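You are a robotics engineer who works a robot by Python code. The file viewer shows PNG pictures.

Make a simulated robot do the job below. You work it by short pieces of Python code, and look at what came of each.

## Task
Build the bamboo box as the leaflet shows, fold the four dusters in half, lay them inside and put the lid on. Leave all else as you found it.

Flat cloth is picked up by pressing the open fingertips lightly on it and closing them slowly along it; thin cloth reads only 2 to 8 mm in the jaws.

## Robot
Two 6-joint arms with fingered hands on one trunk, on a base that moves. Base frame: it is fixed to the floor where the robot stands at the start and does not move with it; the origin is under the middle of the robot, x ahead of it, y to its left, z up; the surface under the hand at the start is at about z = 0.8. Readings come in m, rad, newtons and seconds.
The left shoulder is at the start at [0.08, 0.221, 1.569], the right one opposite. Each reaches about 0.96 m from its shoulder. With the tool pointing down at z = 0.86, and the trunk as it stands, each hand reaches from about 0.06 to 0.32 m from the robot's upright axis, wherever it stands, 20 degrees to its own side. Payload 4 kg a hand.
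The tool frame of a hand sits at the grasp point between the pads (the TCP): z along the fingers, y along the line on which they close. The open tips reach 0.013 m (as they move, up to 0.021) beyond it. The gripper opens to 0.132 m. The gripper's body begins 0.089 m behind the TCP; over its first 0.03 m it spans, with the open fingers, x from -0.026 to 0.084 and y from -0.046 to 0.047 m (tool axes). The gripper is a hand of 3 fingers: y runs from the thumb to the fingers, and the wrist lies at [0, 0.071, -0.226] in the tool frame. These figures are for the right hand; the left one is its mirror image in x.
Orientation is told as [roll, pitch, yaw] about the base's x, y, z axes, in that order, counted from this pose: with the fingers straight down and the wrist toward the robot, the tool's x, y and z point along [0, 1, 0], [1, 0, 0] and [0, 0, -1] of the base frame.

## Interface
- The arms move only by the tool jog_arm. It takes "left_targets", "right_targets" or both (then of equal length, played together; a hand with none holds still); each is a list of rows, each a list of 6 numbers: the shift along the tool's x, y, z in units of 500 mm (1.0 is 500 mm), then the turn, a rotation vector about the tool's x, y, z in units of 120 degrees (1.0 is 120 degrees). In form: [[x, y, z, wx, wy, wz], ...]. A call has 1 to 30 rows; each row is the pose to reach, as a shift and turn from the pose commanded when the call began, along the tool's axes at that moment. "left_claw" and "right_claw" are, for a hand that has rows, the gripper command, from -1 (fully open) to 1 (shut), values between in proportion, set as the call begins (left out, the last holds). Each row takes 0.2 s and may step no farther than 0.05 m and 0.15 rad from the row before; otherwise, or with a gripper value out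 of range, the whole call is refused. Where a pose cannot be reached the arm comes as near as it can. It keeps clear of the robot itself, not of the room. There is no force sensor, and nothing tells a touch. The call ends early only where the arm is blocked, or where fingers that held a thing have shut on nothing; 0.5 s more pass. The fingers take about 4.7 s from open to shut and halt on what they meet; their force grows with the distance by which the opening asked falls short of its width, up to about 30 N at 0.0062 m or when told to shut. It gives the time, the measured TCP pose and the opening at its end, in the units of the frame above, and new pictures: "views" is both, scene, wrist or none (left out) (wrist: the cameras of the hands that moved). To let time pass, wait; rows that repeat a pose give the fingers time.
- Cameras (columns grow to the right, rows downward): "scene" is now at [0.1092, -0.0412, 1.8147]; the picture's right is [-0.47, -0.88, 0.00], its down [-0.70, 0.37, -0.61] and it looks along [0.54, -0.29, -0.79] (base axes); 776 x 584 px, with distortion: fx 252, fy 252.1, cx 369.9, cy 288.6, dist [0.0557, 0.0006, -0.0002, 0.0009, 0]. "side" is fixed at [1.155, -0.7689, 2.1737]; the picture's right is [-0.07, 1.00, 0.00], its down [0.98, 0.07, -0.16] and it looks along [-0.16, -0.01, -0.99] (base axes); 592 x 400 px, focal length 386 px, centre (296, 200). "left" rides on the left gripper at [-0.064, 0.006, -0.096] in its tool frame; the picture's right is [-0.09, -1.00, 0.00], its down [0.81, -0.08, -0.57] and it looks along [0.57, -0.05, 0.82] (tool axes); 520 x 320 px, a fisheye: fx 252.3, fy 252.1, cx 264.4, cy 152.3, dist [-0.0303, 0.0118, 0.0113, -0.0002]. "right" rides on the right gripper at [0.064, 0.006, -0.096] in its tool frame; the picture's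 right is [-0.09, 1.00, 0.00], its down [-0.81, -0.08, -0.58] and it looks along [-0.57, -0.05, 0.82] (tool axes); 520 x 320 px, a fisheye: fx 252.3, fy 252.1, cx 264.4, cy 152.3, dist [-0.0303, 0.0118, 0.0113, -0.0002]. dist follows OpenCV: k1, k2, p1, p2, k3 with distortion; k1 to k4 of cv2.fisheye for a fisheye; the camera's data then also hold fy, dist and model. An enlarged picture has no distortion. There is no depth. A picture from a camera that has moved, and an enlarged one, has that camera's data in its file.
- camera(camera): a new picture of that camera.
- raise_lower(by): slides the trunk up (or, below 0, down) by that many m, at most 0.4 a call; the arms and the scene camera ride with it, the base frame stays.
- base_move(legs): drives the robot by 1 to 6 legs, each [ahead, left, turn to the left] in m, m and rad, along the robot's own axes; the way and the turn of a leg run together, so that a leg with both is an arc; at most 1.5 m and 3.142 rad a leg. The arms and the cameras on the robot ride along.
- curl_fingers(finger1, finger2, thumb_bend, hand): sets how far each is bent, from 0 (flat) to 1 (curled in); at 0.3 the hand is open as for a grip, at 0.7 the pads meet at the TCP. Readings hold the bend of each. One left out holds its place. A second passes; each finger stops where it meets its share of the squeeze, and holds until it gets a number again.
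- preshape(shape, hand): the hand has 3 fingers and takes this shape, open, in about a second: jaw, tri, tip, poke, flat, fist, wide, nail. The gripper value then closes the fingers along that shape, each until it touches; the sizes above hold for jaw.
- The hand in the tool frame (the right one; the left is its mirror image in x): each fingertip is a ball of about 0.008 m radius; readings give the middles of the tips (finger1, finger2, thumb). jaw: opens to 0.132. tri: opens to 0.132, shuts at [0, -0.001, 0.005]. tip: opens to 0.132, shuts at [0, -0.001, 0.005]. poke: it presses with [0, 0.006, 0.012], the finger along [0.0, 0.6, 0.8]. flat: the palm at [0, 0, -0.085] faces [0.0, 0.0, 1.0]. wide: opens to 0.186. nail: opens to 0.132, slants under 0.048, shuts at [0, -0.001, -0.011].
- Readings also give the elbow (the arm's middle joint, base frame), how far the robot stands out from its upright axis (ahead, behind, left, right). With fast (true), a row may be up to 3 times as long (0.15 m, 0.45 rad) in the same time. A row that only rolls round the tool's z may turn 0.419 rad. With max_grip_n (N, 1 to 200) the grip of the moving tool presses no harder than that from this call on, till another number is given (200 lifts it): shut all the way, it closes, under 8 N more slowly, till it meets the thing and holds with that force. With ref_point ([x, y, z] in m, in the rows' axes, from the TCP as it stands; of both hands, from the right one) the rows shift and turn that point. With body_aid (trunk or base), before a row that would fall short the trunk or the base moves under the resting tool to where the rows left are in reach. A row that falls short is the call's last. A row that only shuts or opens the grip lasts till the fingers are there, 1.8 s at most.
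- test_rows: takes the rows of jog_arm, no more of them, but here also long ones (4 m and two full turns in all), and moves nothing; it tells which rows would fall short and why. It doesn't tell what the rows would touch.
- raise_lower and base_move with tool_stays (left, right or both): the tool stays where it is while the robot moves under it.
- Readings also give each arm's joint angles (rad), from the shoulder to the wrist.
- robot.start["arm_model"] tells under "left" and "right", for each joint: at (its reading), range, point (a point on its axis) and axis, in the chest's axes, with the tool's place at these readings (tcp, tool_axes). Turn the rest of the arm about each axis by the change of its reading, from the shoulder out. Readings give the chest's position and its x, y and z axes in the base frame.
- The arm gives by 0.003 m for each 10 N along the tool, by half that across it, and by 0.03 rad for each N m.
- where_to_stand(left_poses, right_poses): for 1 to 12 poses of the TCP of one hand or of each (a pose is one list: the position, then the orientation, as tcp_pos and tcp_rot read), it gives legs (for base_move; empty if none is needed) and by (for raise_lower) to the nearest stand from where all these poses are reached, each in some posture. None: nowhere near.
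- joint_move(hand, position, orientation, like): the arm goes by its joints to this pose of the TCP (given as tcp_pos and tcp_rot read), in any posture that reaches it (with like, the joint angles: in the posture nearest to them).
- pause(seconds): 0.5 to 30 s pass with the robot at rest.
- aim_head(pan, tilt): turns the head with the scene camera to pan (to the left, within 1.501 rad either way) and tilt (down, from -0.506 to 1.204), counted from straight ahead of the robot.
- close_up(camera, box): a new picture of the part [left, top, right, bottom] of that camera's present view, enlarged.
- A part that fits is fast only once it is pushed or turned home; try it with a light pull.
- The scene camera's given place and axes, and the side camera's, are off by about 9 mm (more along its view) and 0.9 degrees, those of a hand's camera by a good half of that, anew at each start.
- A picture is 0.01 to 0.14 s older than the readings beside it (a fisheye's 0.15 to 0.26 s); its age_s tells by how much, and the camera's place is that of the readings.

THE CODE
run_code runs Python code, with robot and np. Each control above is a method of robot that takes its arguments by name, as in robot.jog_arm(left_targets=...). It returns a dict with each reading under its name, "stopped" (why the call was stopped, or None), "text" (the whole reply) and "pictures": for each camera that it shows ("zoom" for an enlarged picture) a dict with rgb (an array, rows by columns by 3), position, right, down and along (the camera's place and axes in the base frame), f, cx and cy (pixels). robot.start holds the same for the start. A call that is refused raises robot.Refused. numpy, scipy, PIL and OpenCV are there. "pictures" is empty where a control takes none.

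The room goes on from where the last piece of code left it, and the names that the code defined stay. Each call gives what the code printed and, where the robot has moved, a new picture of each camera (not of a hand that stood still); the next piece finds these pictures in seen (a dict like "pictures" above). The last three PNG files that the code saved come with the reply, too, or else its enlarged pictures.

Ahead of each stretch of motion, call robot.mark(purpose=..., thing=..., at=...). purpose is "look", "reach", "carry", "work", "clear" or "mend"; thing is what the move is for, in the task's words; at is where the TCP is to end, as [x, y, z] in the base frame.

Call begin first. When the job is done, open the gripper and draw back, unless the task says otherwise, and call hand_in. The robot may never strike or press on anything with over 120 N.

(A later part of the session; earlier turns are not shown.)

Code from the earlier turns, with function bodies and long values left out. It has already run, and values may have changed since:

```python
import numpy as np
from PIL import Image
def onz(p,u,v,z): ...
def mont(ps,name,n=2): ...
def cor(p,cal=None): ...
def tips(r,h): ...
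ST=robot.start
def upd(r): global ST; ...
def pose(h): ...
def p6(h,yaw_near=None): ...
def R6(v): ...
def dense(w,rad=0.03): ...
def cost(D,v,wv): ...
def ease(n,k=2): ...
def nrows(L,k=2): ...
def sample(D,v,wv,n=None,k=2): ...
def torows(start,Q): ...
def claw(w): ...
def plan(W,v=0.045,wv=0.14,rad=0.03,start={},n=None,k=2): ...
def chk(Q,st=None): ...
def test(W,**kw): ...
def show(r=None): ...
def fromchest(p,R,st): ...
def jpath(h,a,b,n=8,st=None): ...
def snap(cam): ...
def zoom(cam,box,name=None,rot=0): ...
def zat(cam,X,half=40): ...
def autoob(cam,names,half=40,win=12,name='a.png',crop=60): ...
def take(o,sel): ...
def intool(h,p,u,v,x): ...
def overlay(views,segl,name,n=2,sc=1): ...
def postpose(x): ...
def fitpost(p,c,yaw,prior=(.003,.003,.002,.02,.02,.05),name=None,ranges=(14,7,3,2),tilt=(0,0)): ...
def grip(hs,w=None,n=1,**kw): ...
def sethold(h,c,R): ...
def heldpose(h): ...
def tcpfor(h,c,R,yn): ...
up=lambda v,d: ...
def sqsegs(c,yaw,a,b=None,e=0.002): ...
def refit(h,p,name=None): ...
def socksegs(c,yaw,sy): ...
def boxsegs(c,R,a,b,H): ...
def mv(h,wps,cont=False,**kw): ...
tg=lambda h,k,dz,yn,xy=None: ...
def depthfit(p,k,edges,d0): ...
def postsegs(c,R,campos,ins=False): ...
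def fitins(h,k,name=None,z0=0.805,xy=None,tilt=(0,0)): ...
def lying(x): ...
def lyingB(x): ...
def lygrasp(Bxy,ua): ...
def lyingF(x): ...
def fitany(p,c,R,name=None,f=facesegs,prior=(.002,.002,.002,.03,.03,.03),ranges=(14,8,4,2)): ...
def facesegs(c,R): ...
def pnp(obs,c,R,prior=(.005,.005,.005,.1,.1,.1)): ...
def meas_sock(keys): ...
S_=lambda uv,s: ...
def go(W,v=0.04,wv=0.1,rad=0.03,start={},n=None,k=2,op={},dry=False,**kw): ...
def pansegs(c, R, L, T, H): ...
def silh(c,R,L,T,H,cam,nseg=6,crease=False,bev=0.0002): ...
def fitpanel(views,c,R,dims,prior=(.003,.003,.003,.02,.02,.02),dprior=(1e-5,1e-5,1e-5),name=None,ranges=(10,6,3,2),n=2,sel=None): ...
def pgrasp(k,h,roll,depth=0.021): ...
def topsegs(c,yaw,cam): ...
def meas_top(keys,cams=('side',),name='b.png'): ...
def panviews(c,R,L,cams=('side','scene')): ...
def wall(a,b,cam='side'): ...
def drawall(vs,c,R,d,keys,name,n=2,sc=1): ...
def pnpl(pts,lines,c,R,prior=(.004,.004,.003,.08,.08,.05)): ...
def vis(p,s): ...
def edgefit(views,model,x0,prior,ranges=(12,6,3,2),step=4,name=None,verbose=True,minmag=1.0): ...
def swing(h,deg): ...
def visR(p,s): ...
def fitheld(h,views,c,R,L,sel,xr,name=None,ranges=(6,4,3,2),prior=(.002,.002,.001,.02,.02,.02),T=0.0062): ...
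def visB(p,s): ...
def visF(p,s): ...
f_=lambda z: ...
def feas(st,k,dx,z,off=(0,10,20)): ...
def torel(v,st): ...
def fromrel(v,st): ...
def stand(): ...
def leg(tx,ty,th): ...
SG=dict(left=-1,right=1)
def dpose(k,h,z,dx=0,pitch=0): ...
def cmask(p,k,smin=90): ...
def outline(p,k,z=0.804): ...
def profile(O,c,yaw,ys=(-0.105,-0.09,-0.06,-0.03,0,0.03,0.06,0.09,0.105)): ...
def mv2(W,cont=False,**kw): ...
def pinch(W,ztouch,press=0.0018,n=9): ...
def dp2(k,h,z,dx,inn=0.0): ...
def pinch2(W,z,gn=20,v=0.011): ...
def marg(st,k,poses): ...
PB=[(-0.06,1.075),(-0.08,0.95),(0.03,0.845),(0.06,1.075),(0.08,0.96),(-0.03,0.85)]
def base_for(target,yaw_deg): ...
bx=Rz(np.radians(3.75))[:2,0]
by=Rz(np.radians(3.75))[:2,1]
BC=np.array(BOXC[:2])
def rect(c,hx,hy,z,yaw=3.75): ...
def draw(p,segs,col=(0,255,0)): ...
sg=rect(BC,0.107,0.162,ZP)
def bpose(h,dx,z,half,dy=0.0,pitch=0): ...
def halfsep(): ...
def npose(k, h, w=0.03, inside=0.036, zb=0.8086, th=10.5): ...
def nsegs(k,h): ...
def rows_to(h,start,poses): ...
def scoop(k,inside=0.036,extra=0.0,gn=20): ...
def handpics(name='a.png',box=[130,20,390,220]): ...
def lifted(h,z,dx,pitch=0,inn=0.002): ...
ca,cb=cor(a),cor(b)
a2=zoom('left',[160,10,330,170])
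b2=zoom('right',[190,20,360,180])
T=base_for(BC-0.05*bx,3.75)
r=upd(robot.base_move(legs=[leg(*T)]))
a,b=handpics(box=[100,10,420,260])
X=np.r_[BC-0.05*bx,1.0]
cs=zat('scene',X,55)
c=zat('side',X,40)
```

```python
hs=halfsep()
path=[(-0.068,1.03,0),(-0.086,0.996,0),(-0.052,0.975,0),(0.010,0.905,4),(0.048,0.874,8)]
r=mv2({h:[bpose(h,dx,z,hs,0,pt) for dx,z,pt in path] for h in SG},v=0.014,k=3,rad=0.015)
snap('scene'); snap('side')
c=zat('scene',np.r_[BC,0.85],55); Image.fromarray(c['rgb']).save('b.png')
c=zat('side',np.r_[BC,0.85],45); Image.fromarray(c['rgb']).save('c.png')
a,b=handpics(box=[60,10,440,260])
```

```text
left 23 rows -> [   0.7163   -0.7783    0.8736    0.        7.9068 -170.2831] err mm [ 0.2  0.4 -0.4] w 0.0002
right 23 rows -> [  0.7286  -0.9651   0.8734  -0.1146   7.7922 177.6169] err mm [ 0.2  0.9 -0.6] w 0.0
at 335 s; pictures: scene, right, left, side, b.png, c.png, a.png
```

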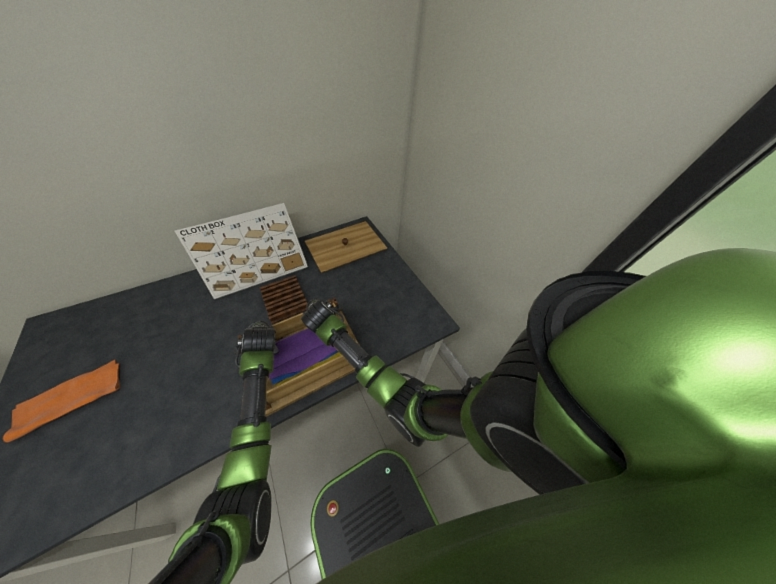

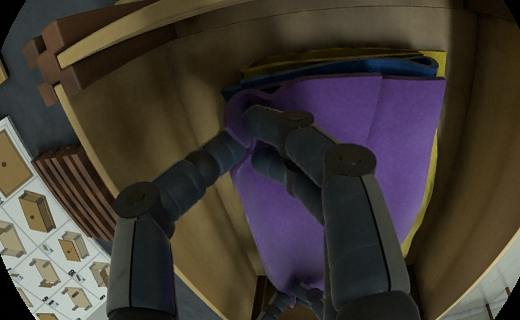

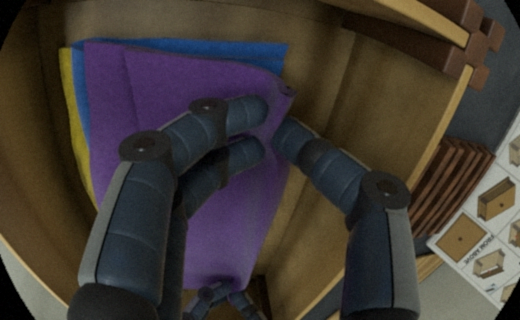

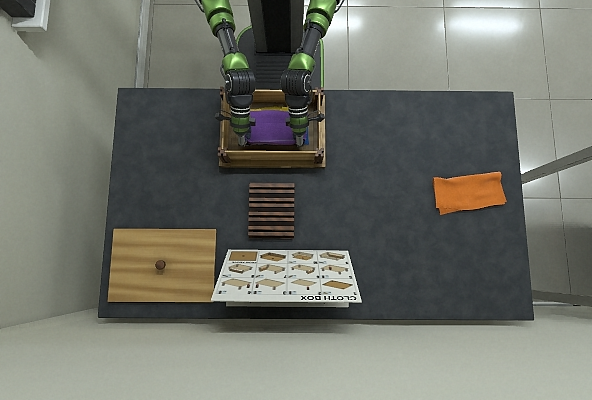

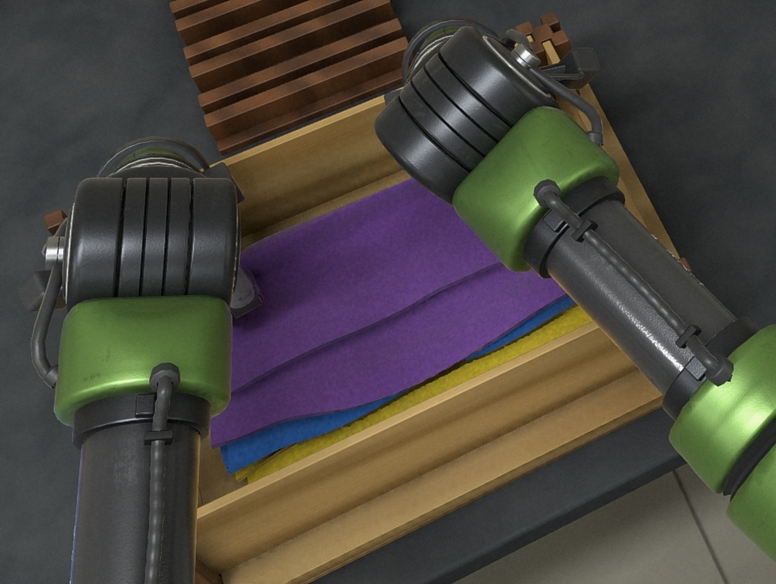

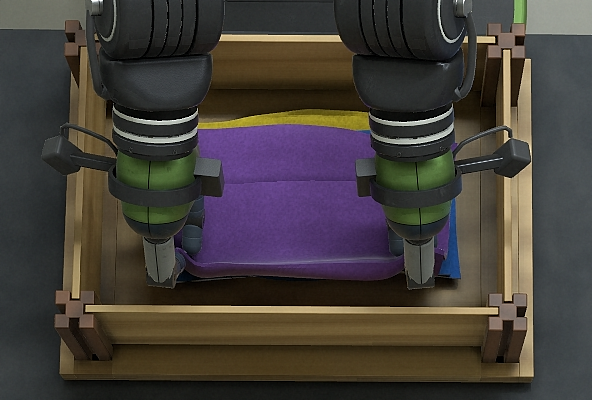

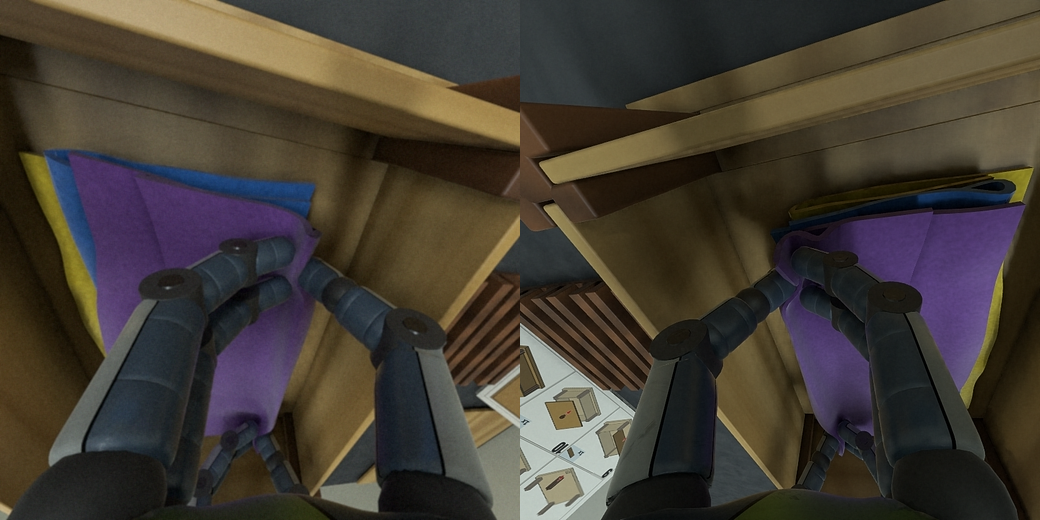

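```python
robot.mark(purpose='work',thing='purple duster',at=list(bpose('right',-0.015,0.868,hs)[:3]))
r=grip(['left','right'],0.025)
a,b=handpics(box=[60,10,440,260])
snap('side'); c=zat('side',np.r_[BC,0.85],45); Image.fromarray(c['rgb']).save('c.png')
def loc(P): P=np.array(P); return np.r_[(P[:2]-BC)@bx,(P[:2]-BC)@by,P[2]].round(4)
ca,cb=cor(a),cor(b)
for z in (0.845,0.852,0.86): print(z,'L',loc(onz(ca,69,156,z)),loc(onz(ca,136,172,z)),'R',loc(onz(cb,504,205,z)),loc(onz(cb,412,211,z)))
```

```text
left w 0.0268 [   0.7164   -0.7782    0.8737    0.        8.0214 -170.2831] [[-0.0122, 0.0205, 0.0049], [0.0116, 0.0205, 0.0051], [0.0003, -0.0221, 0.0039]] None
right w 0.0264 [  0.7288  -0.9653   0.8736   0.       7.9068 177.6169] [[0.0116, 0.021, 0.0048], [-0.0114, 0.021, 0.0049], [-0.0002, -0.022, 0.0043]] None
0.845 L [-0.0492  0.1262  0.845 ] [-0.0243  0.1244  0.845 ] R [-0.0611 -0.1111  0.845 ] [-0.02   -0.1149  0.845 ]
0.852 L [-0.0451  0.1277  0.852 ] [-0.0216  0.126   0.852 ] R [-0.0567 -0.1138  0.852 ] [-0.0179 -0.1174  0.852 ]
0.86 L [-0.0404  0.1294  0.86  ] [-0.0185  0.1279  0.86  ] R [-0.0516 -0.1169  0.86  ] [-0.0155 -0.1202  0.86  ]
at 336 s; pictures: scene, right, left, side, a.png, c.png
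```

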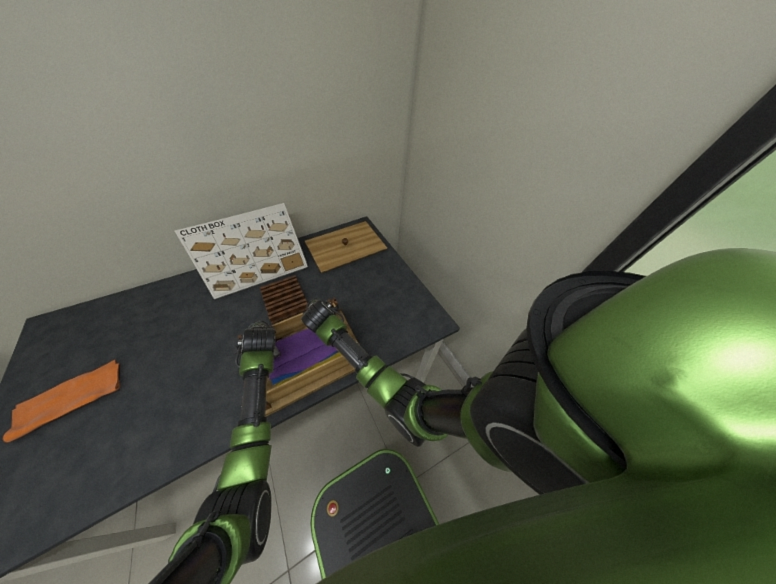

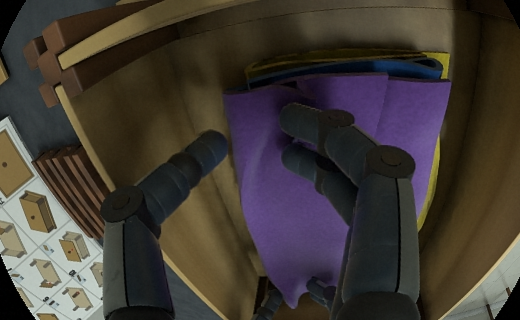

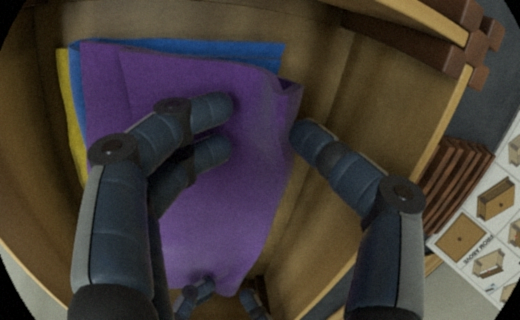

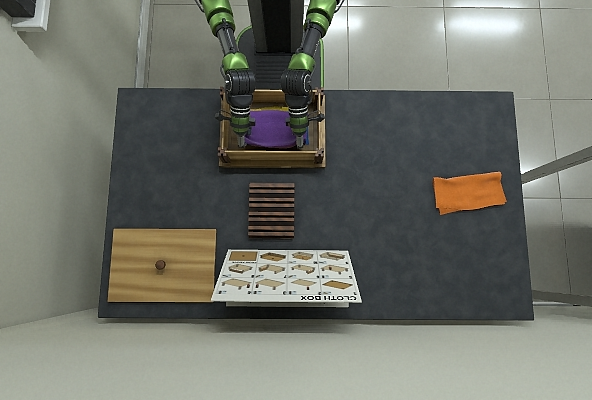

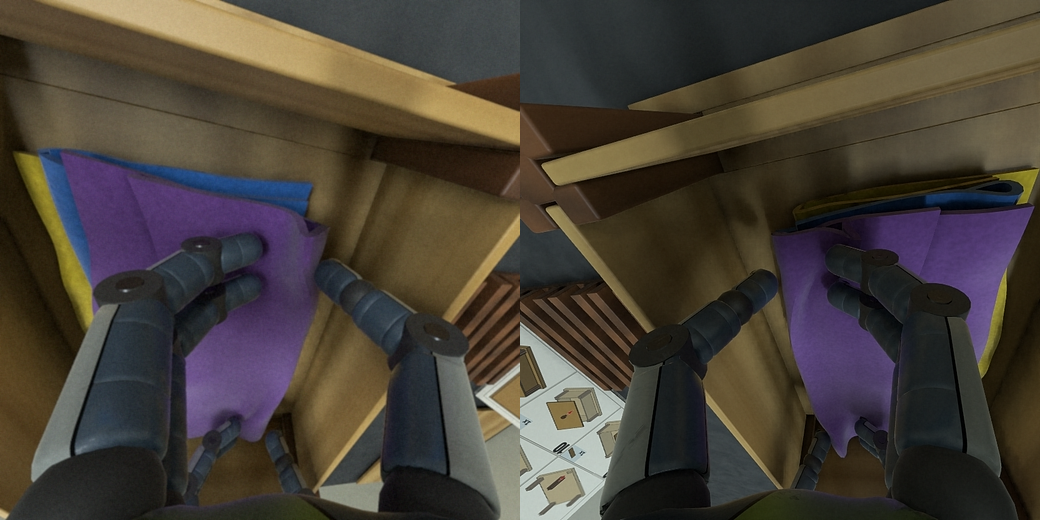

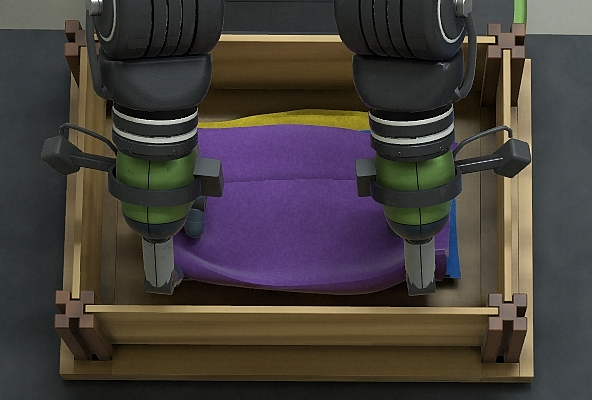

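```python
c=zat('side',np.r_[BC,0.83],55); Image.fromarray(c['rgb']).resize((1184,800),Image.BICUBIC).save('a.png')
a=zoom('left',[40,20,330,130]); b=zoom('right',[200,30,480,130]); mont([a,b],'b.png')
import os,glob
print(os.getcwd(),len(glob.glob('*.png')),sorted(glob.glob('*.png'))[-10:])
```

```text
/workdir/runs/start0 12 ['c.png', 'd.png', 'p_l1.png', 'p_l2.png', 'p_s1.png', 'p_s2.png', 's_BL.png', 's_BR.png', 's_FL.png', 's_FR.png']
at 336 s; pictures: a.png, b.png
```

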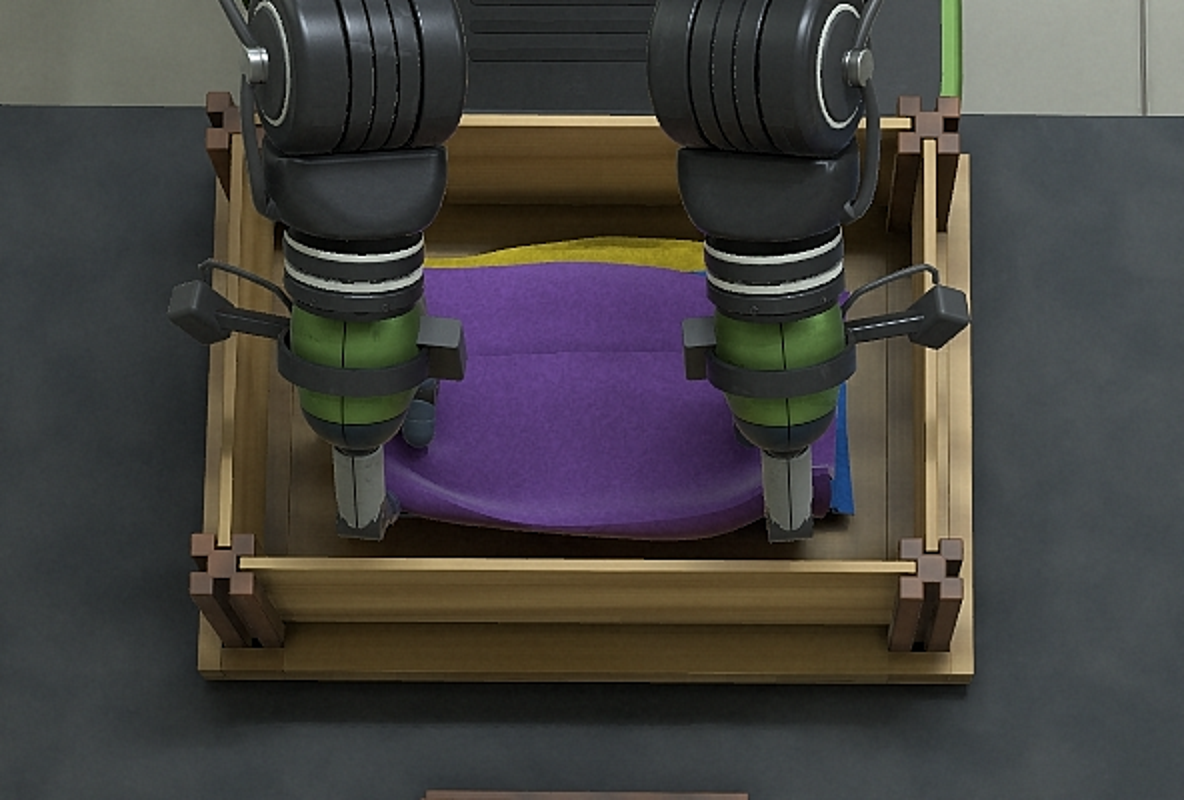

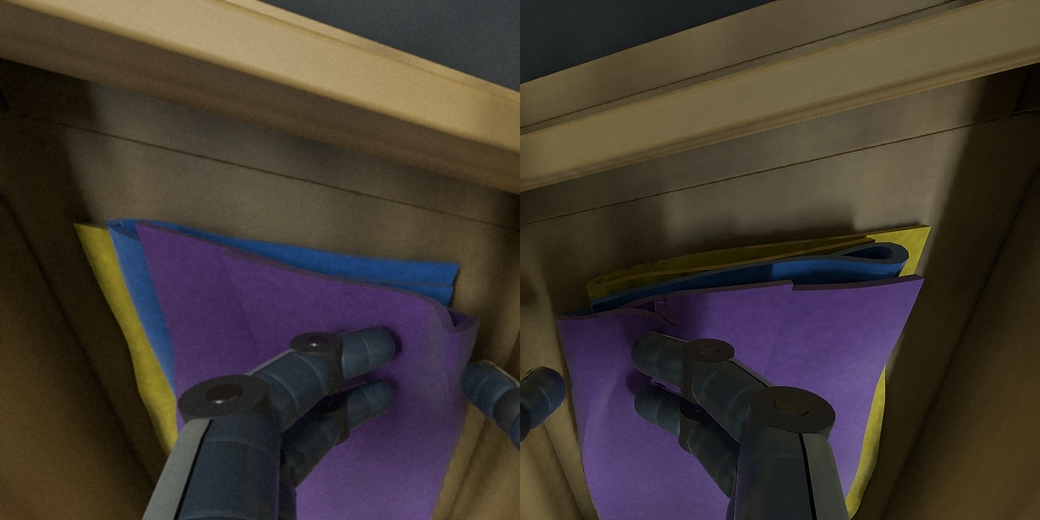

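```python
def fpose(h,fdx,zb,pitch,w=0.0265):
    v=bpose(h,0,0,hs,0,pitch); F=v[:3]+np.r_[fdx*bx,zb+0.008]; d=R6(v)@np.array([0,w/2+0.0078,0.005]); d[:2]=(d[:2]@bx)*bx
    v[:3]=F-d; return v
for h in SG: print([loc(t) for t in tips(ST,h)])
r=mv2({h:[fpose(h,0.026,0.8535,13),fpose(h,0.011,0.8525,13)] for h in SG},v=0.005,wv=0.03,k=2,rad=0.003,cont=True)
for h in SG: print([loc(t) for t in tips(ST,h)])
snap('side'); c=zat('side',np.r_[BC,0.83],55); Image.fromarray(c['rgb']).resize((1184,800),Image.BICUBIC).save('a.png')
snap('left'); snap('right'); a=zoom('left',[40,20,330,130]); b=zoom('right',[200,30,480,130]); mont([a,b],'b.png')
```

```text
[array([0.0275, 0.1044, 0.866 ]), array([0.03  , 0.0808, 0.8658]), array([0.0707, 0.0964, 0.8729])]
[array([ 0.0272, -0.1025,  0.866 ]), array([ 0.0297, -0.0797,  0.8659]), array([ 0.0707, -0.0954,  0.8724])]
left 8 rows -> [   0.699    -0.7794    0.8697    0.       12.8916 -170.2831] err mm [ 0.6  0.4 -0.4] w 0.0262
right 8 rows -> [  0.7107  -0.9664   0.8702   0.1146  13.0061 177.6742] err mm [-0.   0.8  0.1] w 0.0262
[array([0.0108, 0.1045, 0.8603]), array([0.0133, 0.0808, 0.8602]), array([0.0532, 0.0963, 0.8708])]
[array([ 0.0107, -0.1028,  0.8612]), array([ 0.0123, -0.0797,  0.8607]), array([ 0.0526, -0.0953,  0.871 ])]
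at 339 s; pictures: scene, right, left, side, a.png, b.png
```

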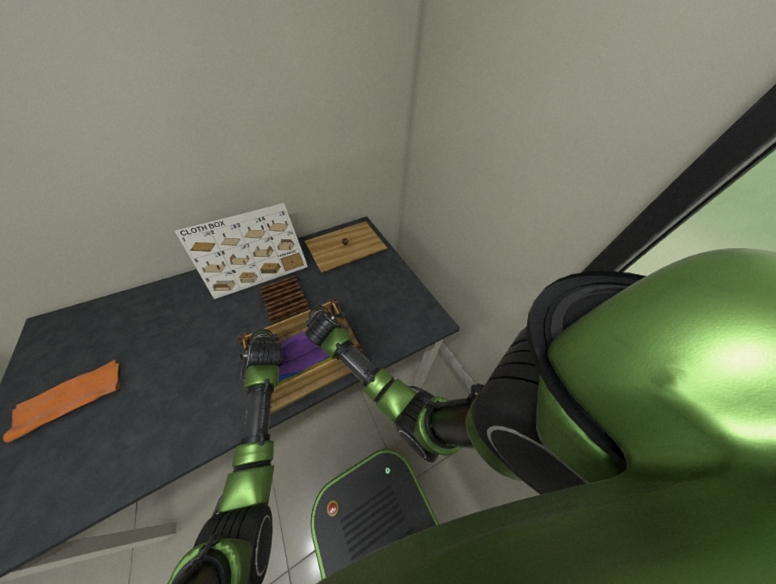

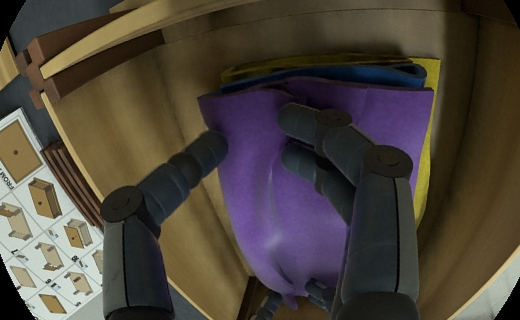

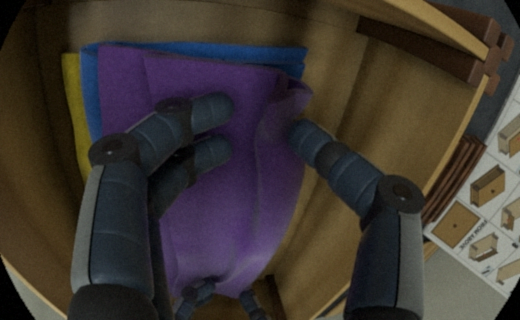

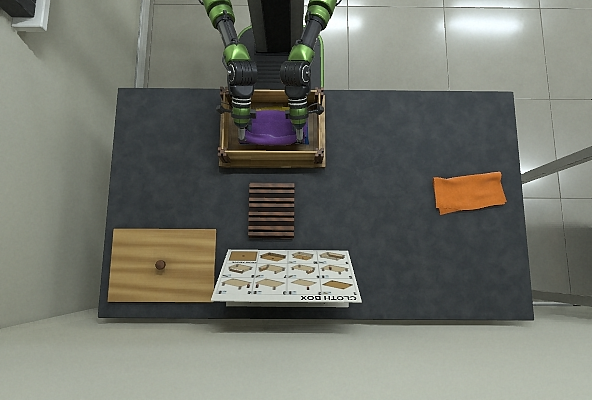

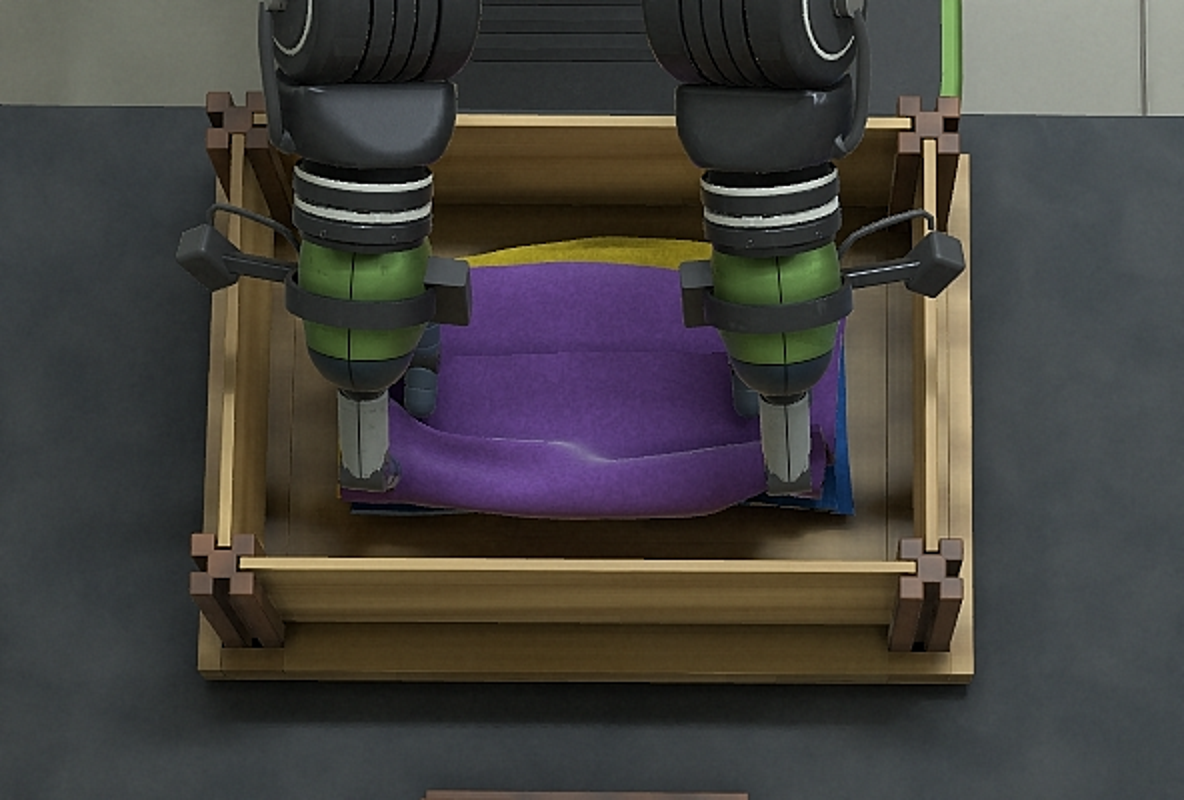

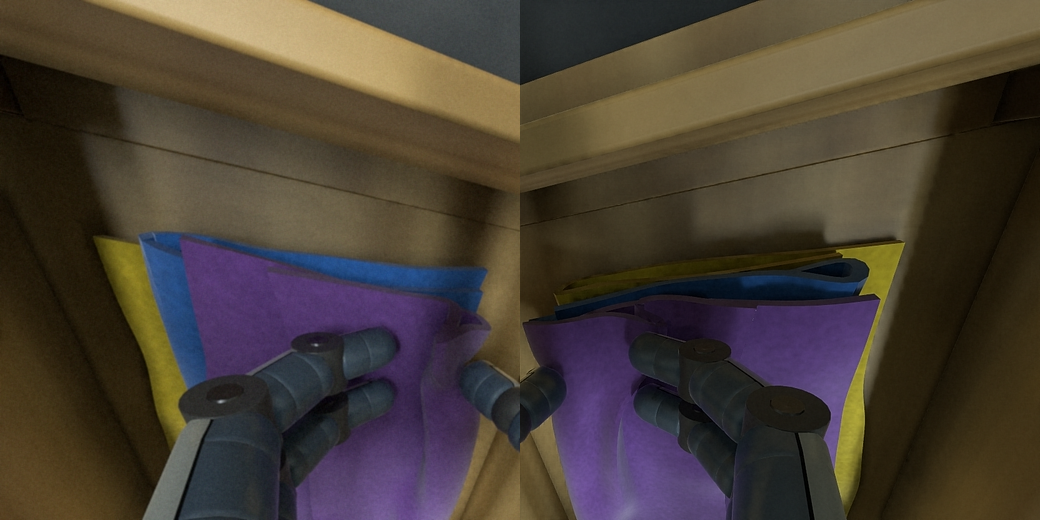

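```python
r=mv2({h:[fpose(h,0.011,0.8468,19)] for h in SG},v=0.003,wv=0.035,k=2,cont=True)
for h in SG: print([loc(t) for t in tips(ST,h)],ST[h+'_fingertips'])
snap('left'); snap('right'); a=zoom('left',[100,30,330,180]); b=zoom('right',[200,30,430,180]); mont([a,b],'b.png')
```

```text
left 5 rows -> [   0.6975   -0.7794    0.8668    0.1719   19.0222 -170.2258] err mm [0.2 0.5 0.4] w 0.026
right 5 rows -> [  0.7097  -0.9664   0.8669   0.      19.0222 177.7315] err mm [0.1 0.9 0.5] w 0.0262
[array([0.0104, 0.1046, 0.8555]), array([0.013 , 0.081 , 0.8553]), array([0.0515, 0.0964, 0.8703])] [[-0.0122, 0.0205, 0.0049], [0.0116, 0.0205, 0.0051], [0.0003, -0.0221, 0.0039]]
[array([ 0.0108, -0.1028,  0.856 ]), array([ 0.0124, -0.0798,  0.8554]), array([ 0.0514, -0.0951,  0.87  ])] [[0.0117, 0.02, 0.0046], [-0.0114, 0.021, 0.0049], [-0.0002, -0.022, 0.0043]]
at 340 s; pictures: scene, right, left, side, b.png
```

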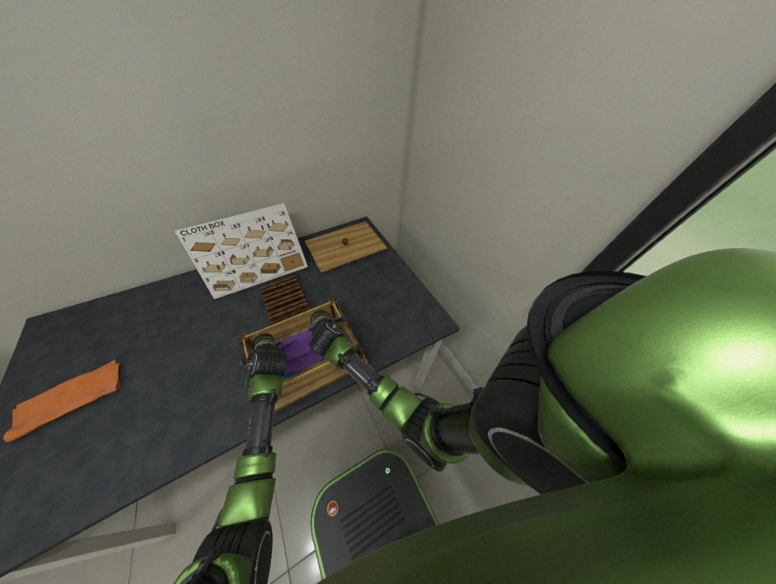

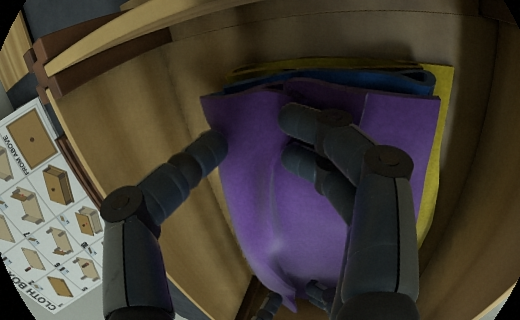

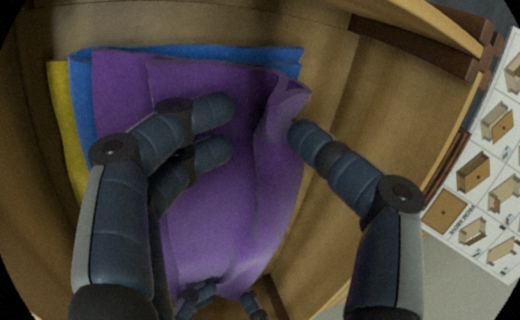

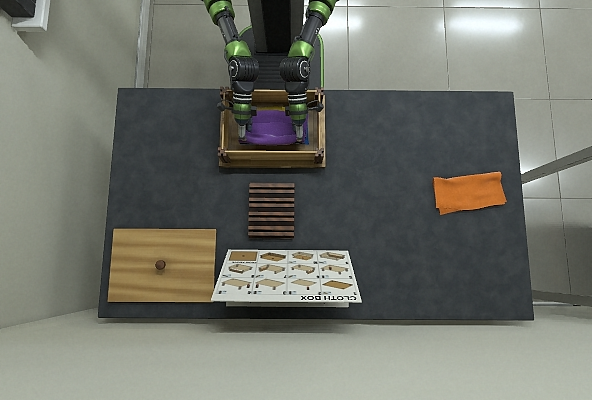

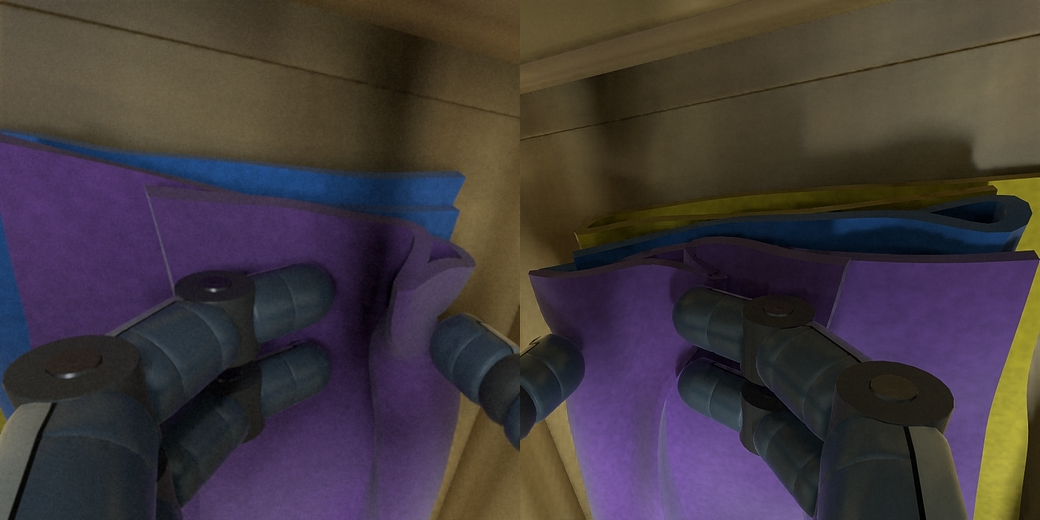

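```python
r=mv2({h:[fpose(h,0.010,0.8450,19),fpose(h,-0.004,0.8450,19)] for h in SG},v=0.004,wv=0.035,k=2,rad=0.001,cont=True)
for h in SG: print([loc(t) for t in tips(ST,h)],ST[h+'_fingertips'])
snap('side'); c=zat('side',np.r_[BC,0.83],55); Image.fromarray(c['rgb']).resize((1184,800),Image.BICUBIC).save('a.png')
snap('left'); snap('right'); a=zoom('left',[60,30,330,180]); b=zoom('right',[190,30,460,180]); mont([a,b],'b.png')
```

```text
left 6 rows -> [   0.6822   -0.7805    0.865     0.2865   19.0222 -170.2258] err mm [-0.2  0.4  0.4] w 0.0253
right 6 rows -> [  0.6951  -0.9676   0.865    0.      19.0222 177.7315] err mm [0.5 0.7 0.4] w 0.0255
[array([-0.0054,  0.1045,  0.8532]), array([-0.0024,  0.0809,  0.8536]), array([0.0361, 0.0963, 0.8685])] [[-0.0122, 0.0211, 0.0051], [0.0116, 0.0205, 0.0051], [0.0003, -0.0221, 0.0039]]
[array([-0.0039, -0.1031,  0.8541]), array([-0.002 , -0.0796,  0.8523]), array([ 0.0368, -0.0954,  0.8681])] [[0.0117, 0.02, 0.0046], [-0.0118, 0.0212, 0.0061], [-0.0002, -0.022, 0.0043]]
at 342 s; pictures: scene, right, left, side, a.png, b.png
```

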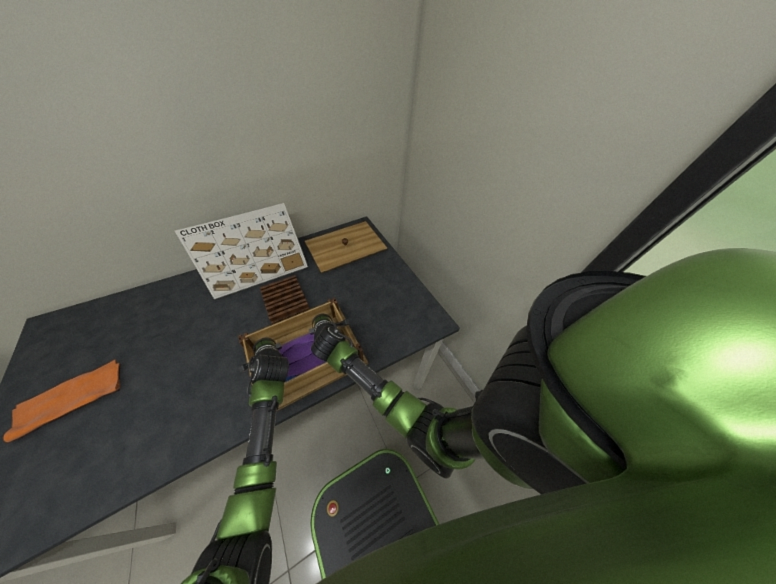

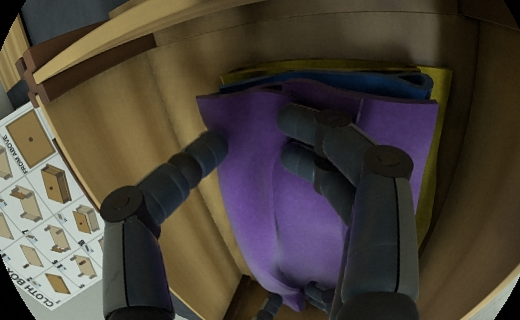

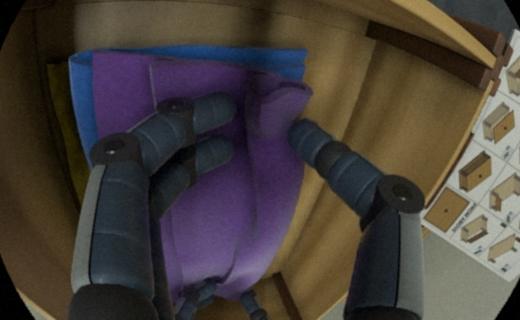

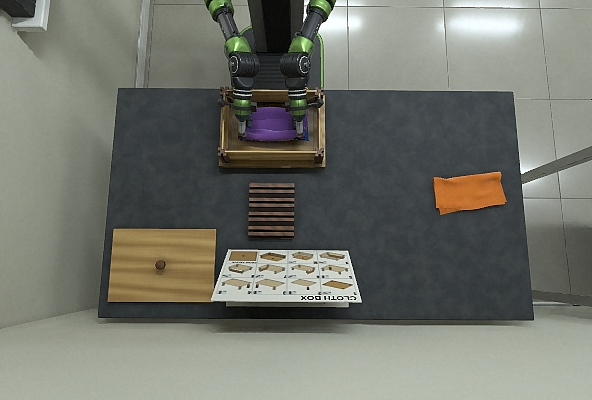

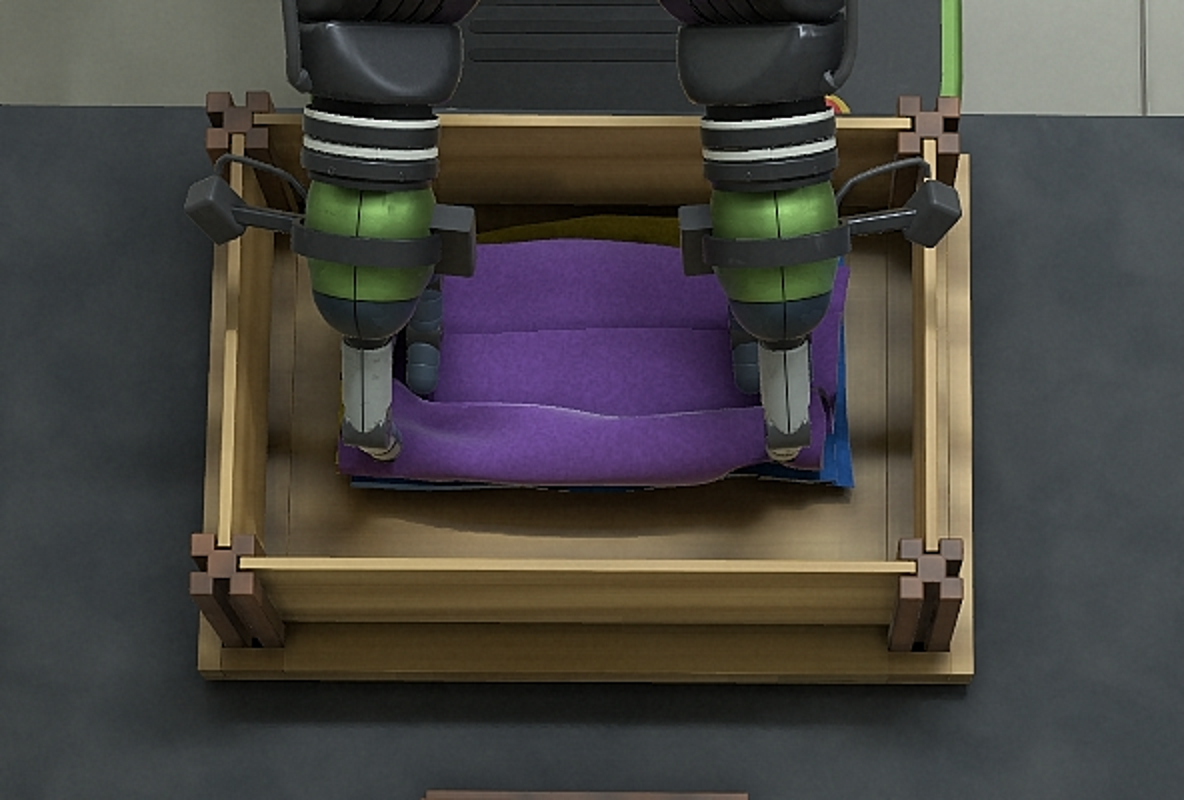

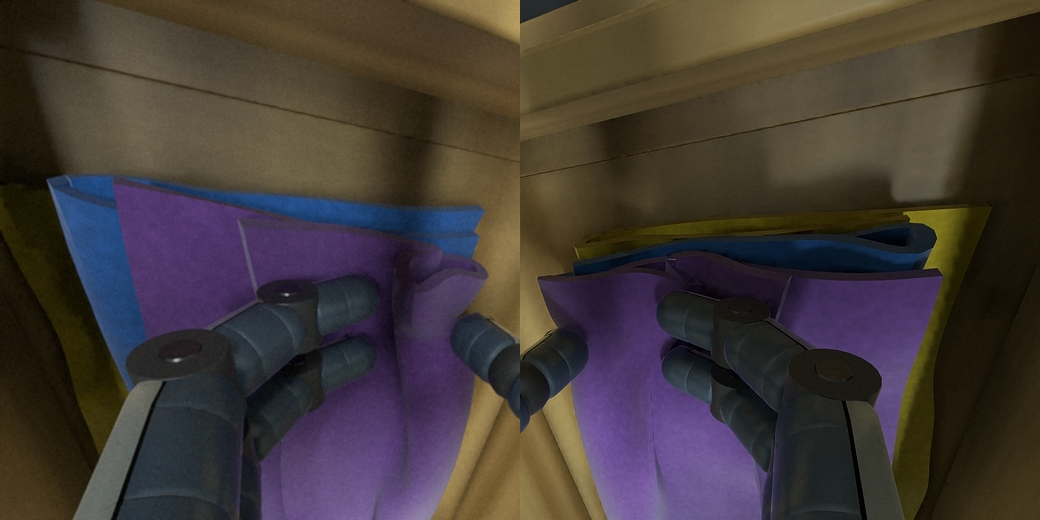

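```python
robot.mark(purpose='mend',thing='purple duster',at=list(fpose('right',0.028,0.859,8)[:3]))
r=mv2({h:[fpose(h,0.012,0.8450,19),fpose(h,0.012,0.853,19),fpose(h,0.029,0.859,8)] for h in SG},v=0.006,wv=0.06,k=2,rad=0.002,cont=True)
for h in SG: print([loc(t) for t in tips(ST,h)])
snap('side'); c=zat('side',np.r_[BC,0.83],55); Image.fromarray(c['rgb']).resize((1184,800),Image.BICUBIC).save('a.png')
snap('left'); snap('right'); a=zoom('left',[140,30,340,200]); b=zoom('right',[180,30,380,200]); mont([a,b],'b.png')
snap('scene'); cs=zat('scene',np.r_[BC+0.03*bx,0.86],40); Image.fromarray(cs['rgb']).save('c.png')
```

```text
left 9 rows -> [   0.7171   -0.7777    0.8745    0.2292    7.9068 -170.2258] err mm [-0.   0.9 -0.4] w 0.0257
right 9 rows -> [  0.7294  -0.9656   0.8747   0.1719   8.0787 177.6742] err mm [-0.   0.4 -0.2] w 0.0257
[array([0.0271, 0.1045, 0.8665]), array([0.0313, 0.081 , 0.8668]), array([0.0714, 0.0968, 0.8737])]
[array([ 0.0287, -0.1031,  0.8674]), array([ 0.0299, -0.0793,  0.8675]), array([ 0.0713, -0.0957,  0.8735])]
at 344 s; pictures: scene, right, left, side, a.png, b.png, c.png
```

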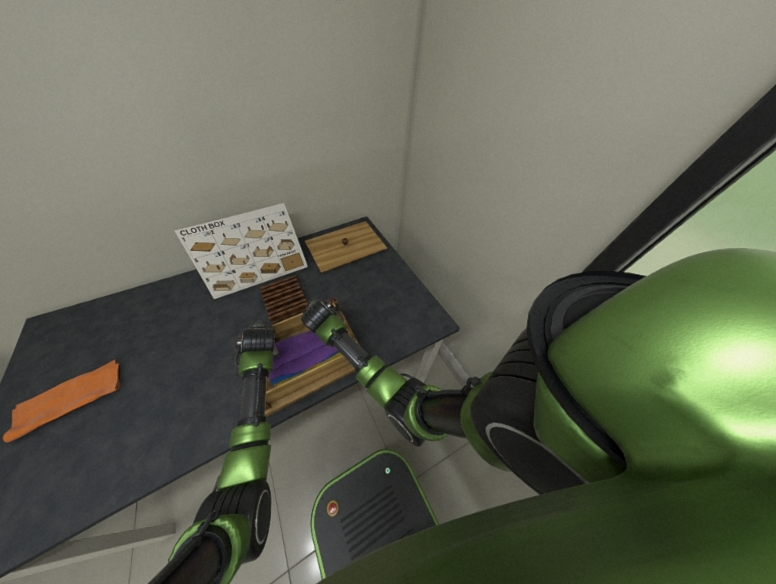

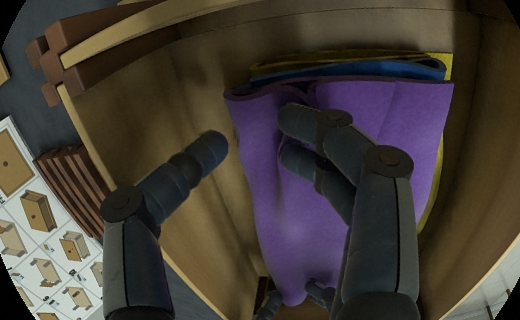

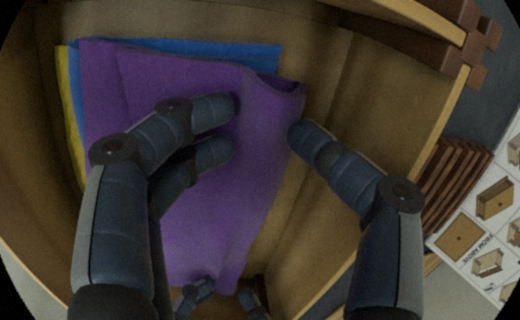

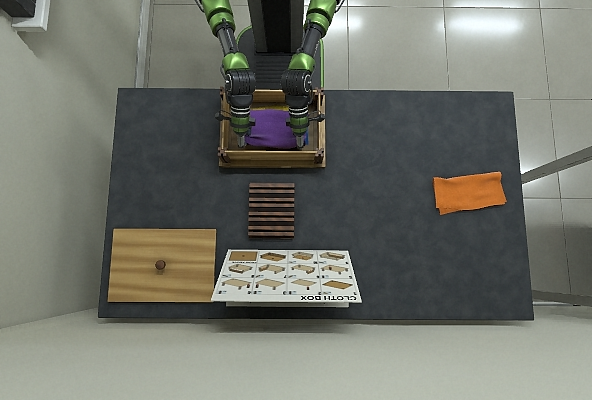

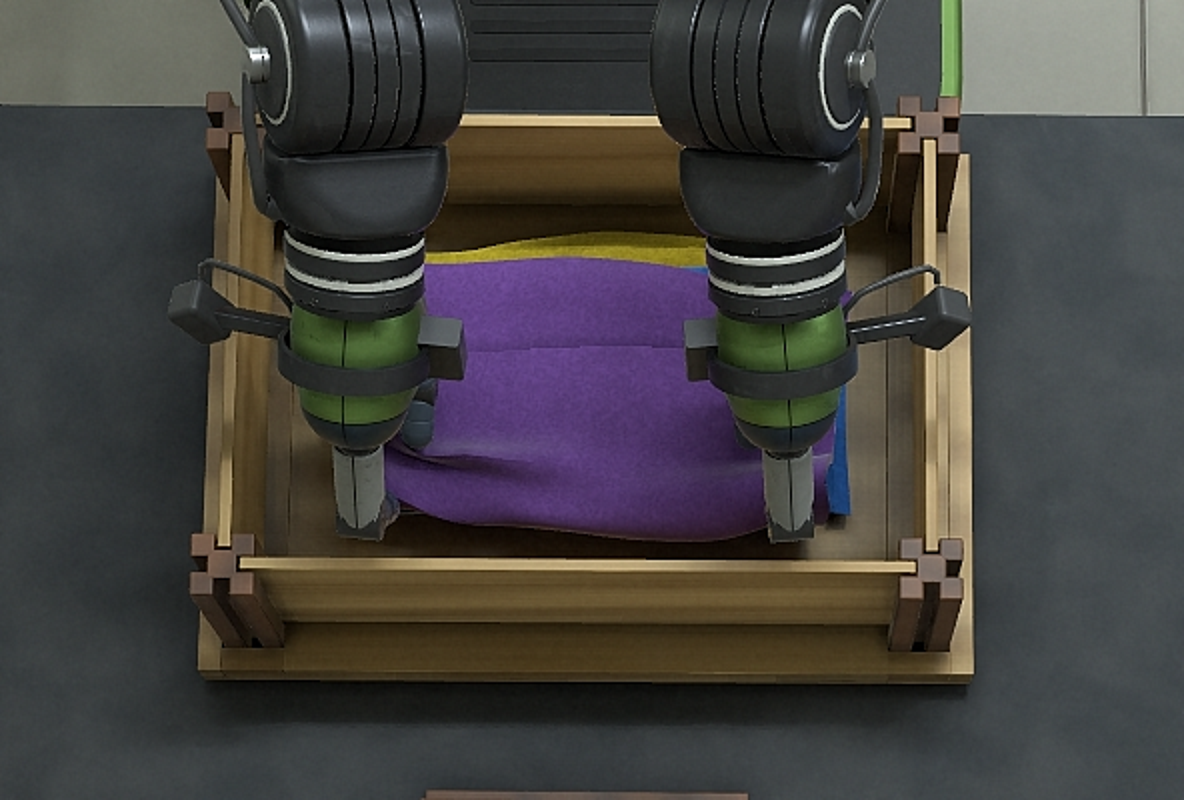

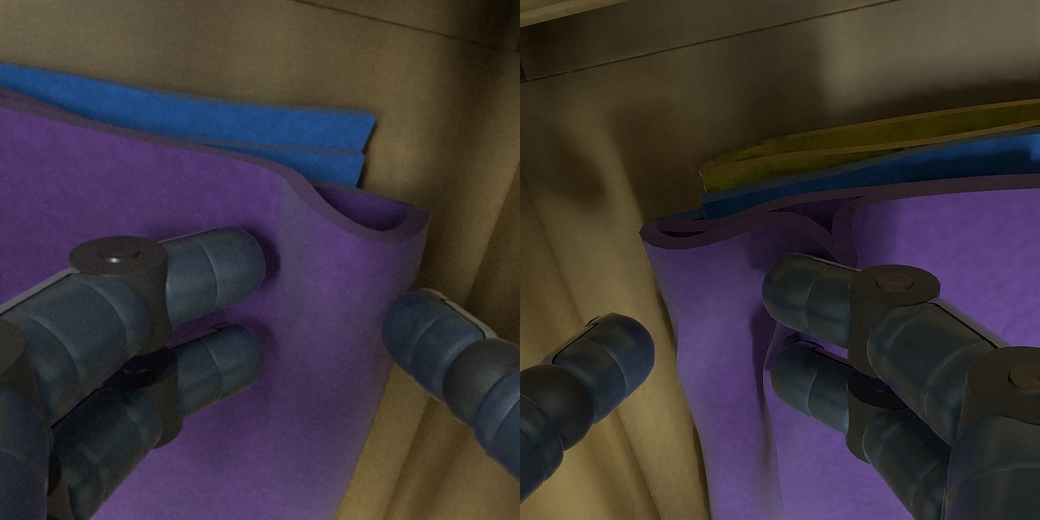

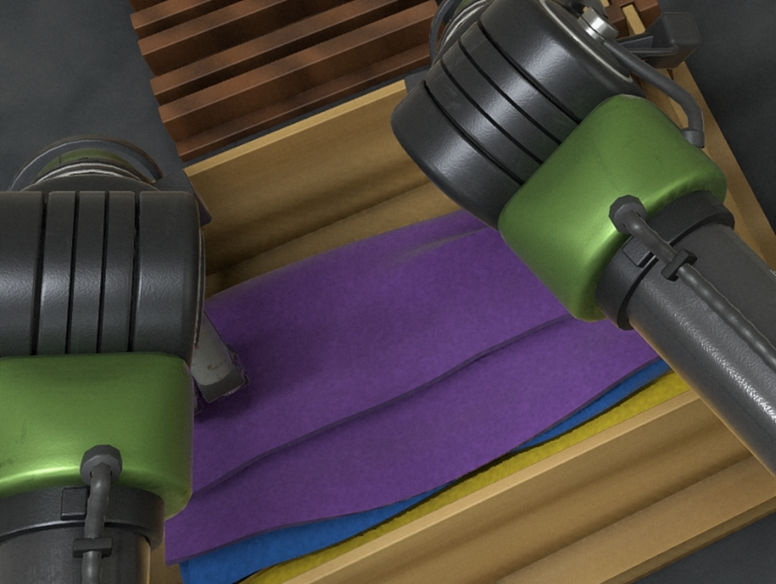

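```python
a2=zoom('left',[170,240,280,320]); b2=zoom('right',[240,240,350,320])
def grid(p,dy,xs,zs):
    segs=[(np.r_[BC+x*bx+dy*by,zs[0]],np.r_[BC+x*bx+dy*by,zs[-1]]) for x in xs]+[(np.r_[BC+xs[0]*bx+dy*by,z],np.r_[BC+xs[-1]*bx+dy*by,z]) for z in zs]
    q=dict(p); q['rgb']=np.clip((p['rgb']/255.)**0.6*255,0,255).astype(np.uint8); return draw(q,segs)
xs=[0.02,0.04,0.06,0.08]; zs=[0.84,0.85,0.86,0.87]
mont([grid(a2,-0.118,xs,zs),grid(b2,0.125,xs,zs)],'a.png')
mont([grid(a,0.125,xs,zs),grid(b,-0.118,xs,zs)],'b.png')
```

```text
at 344 s; pictures: a.png, b.png
```

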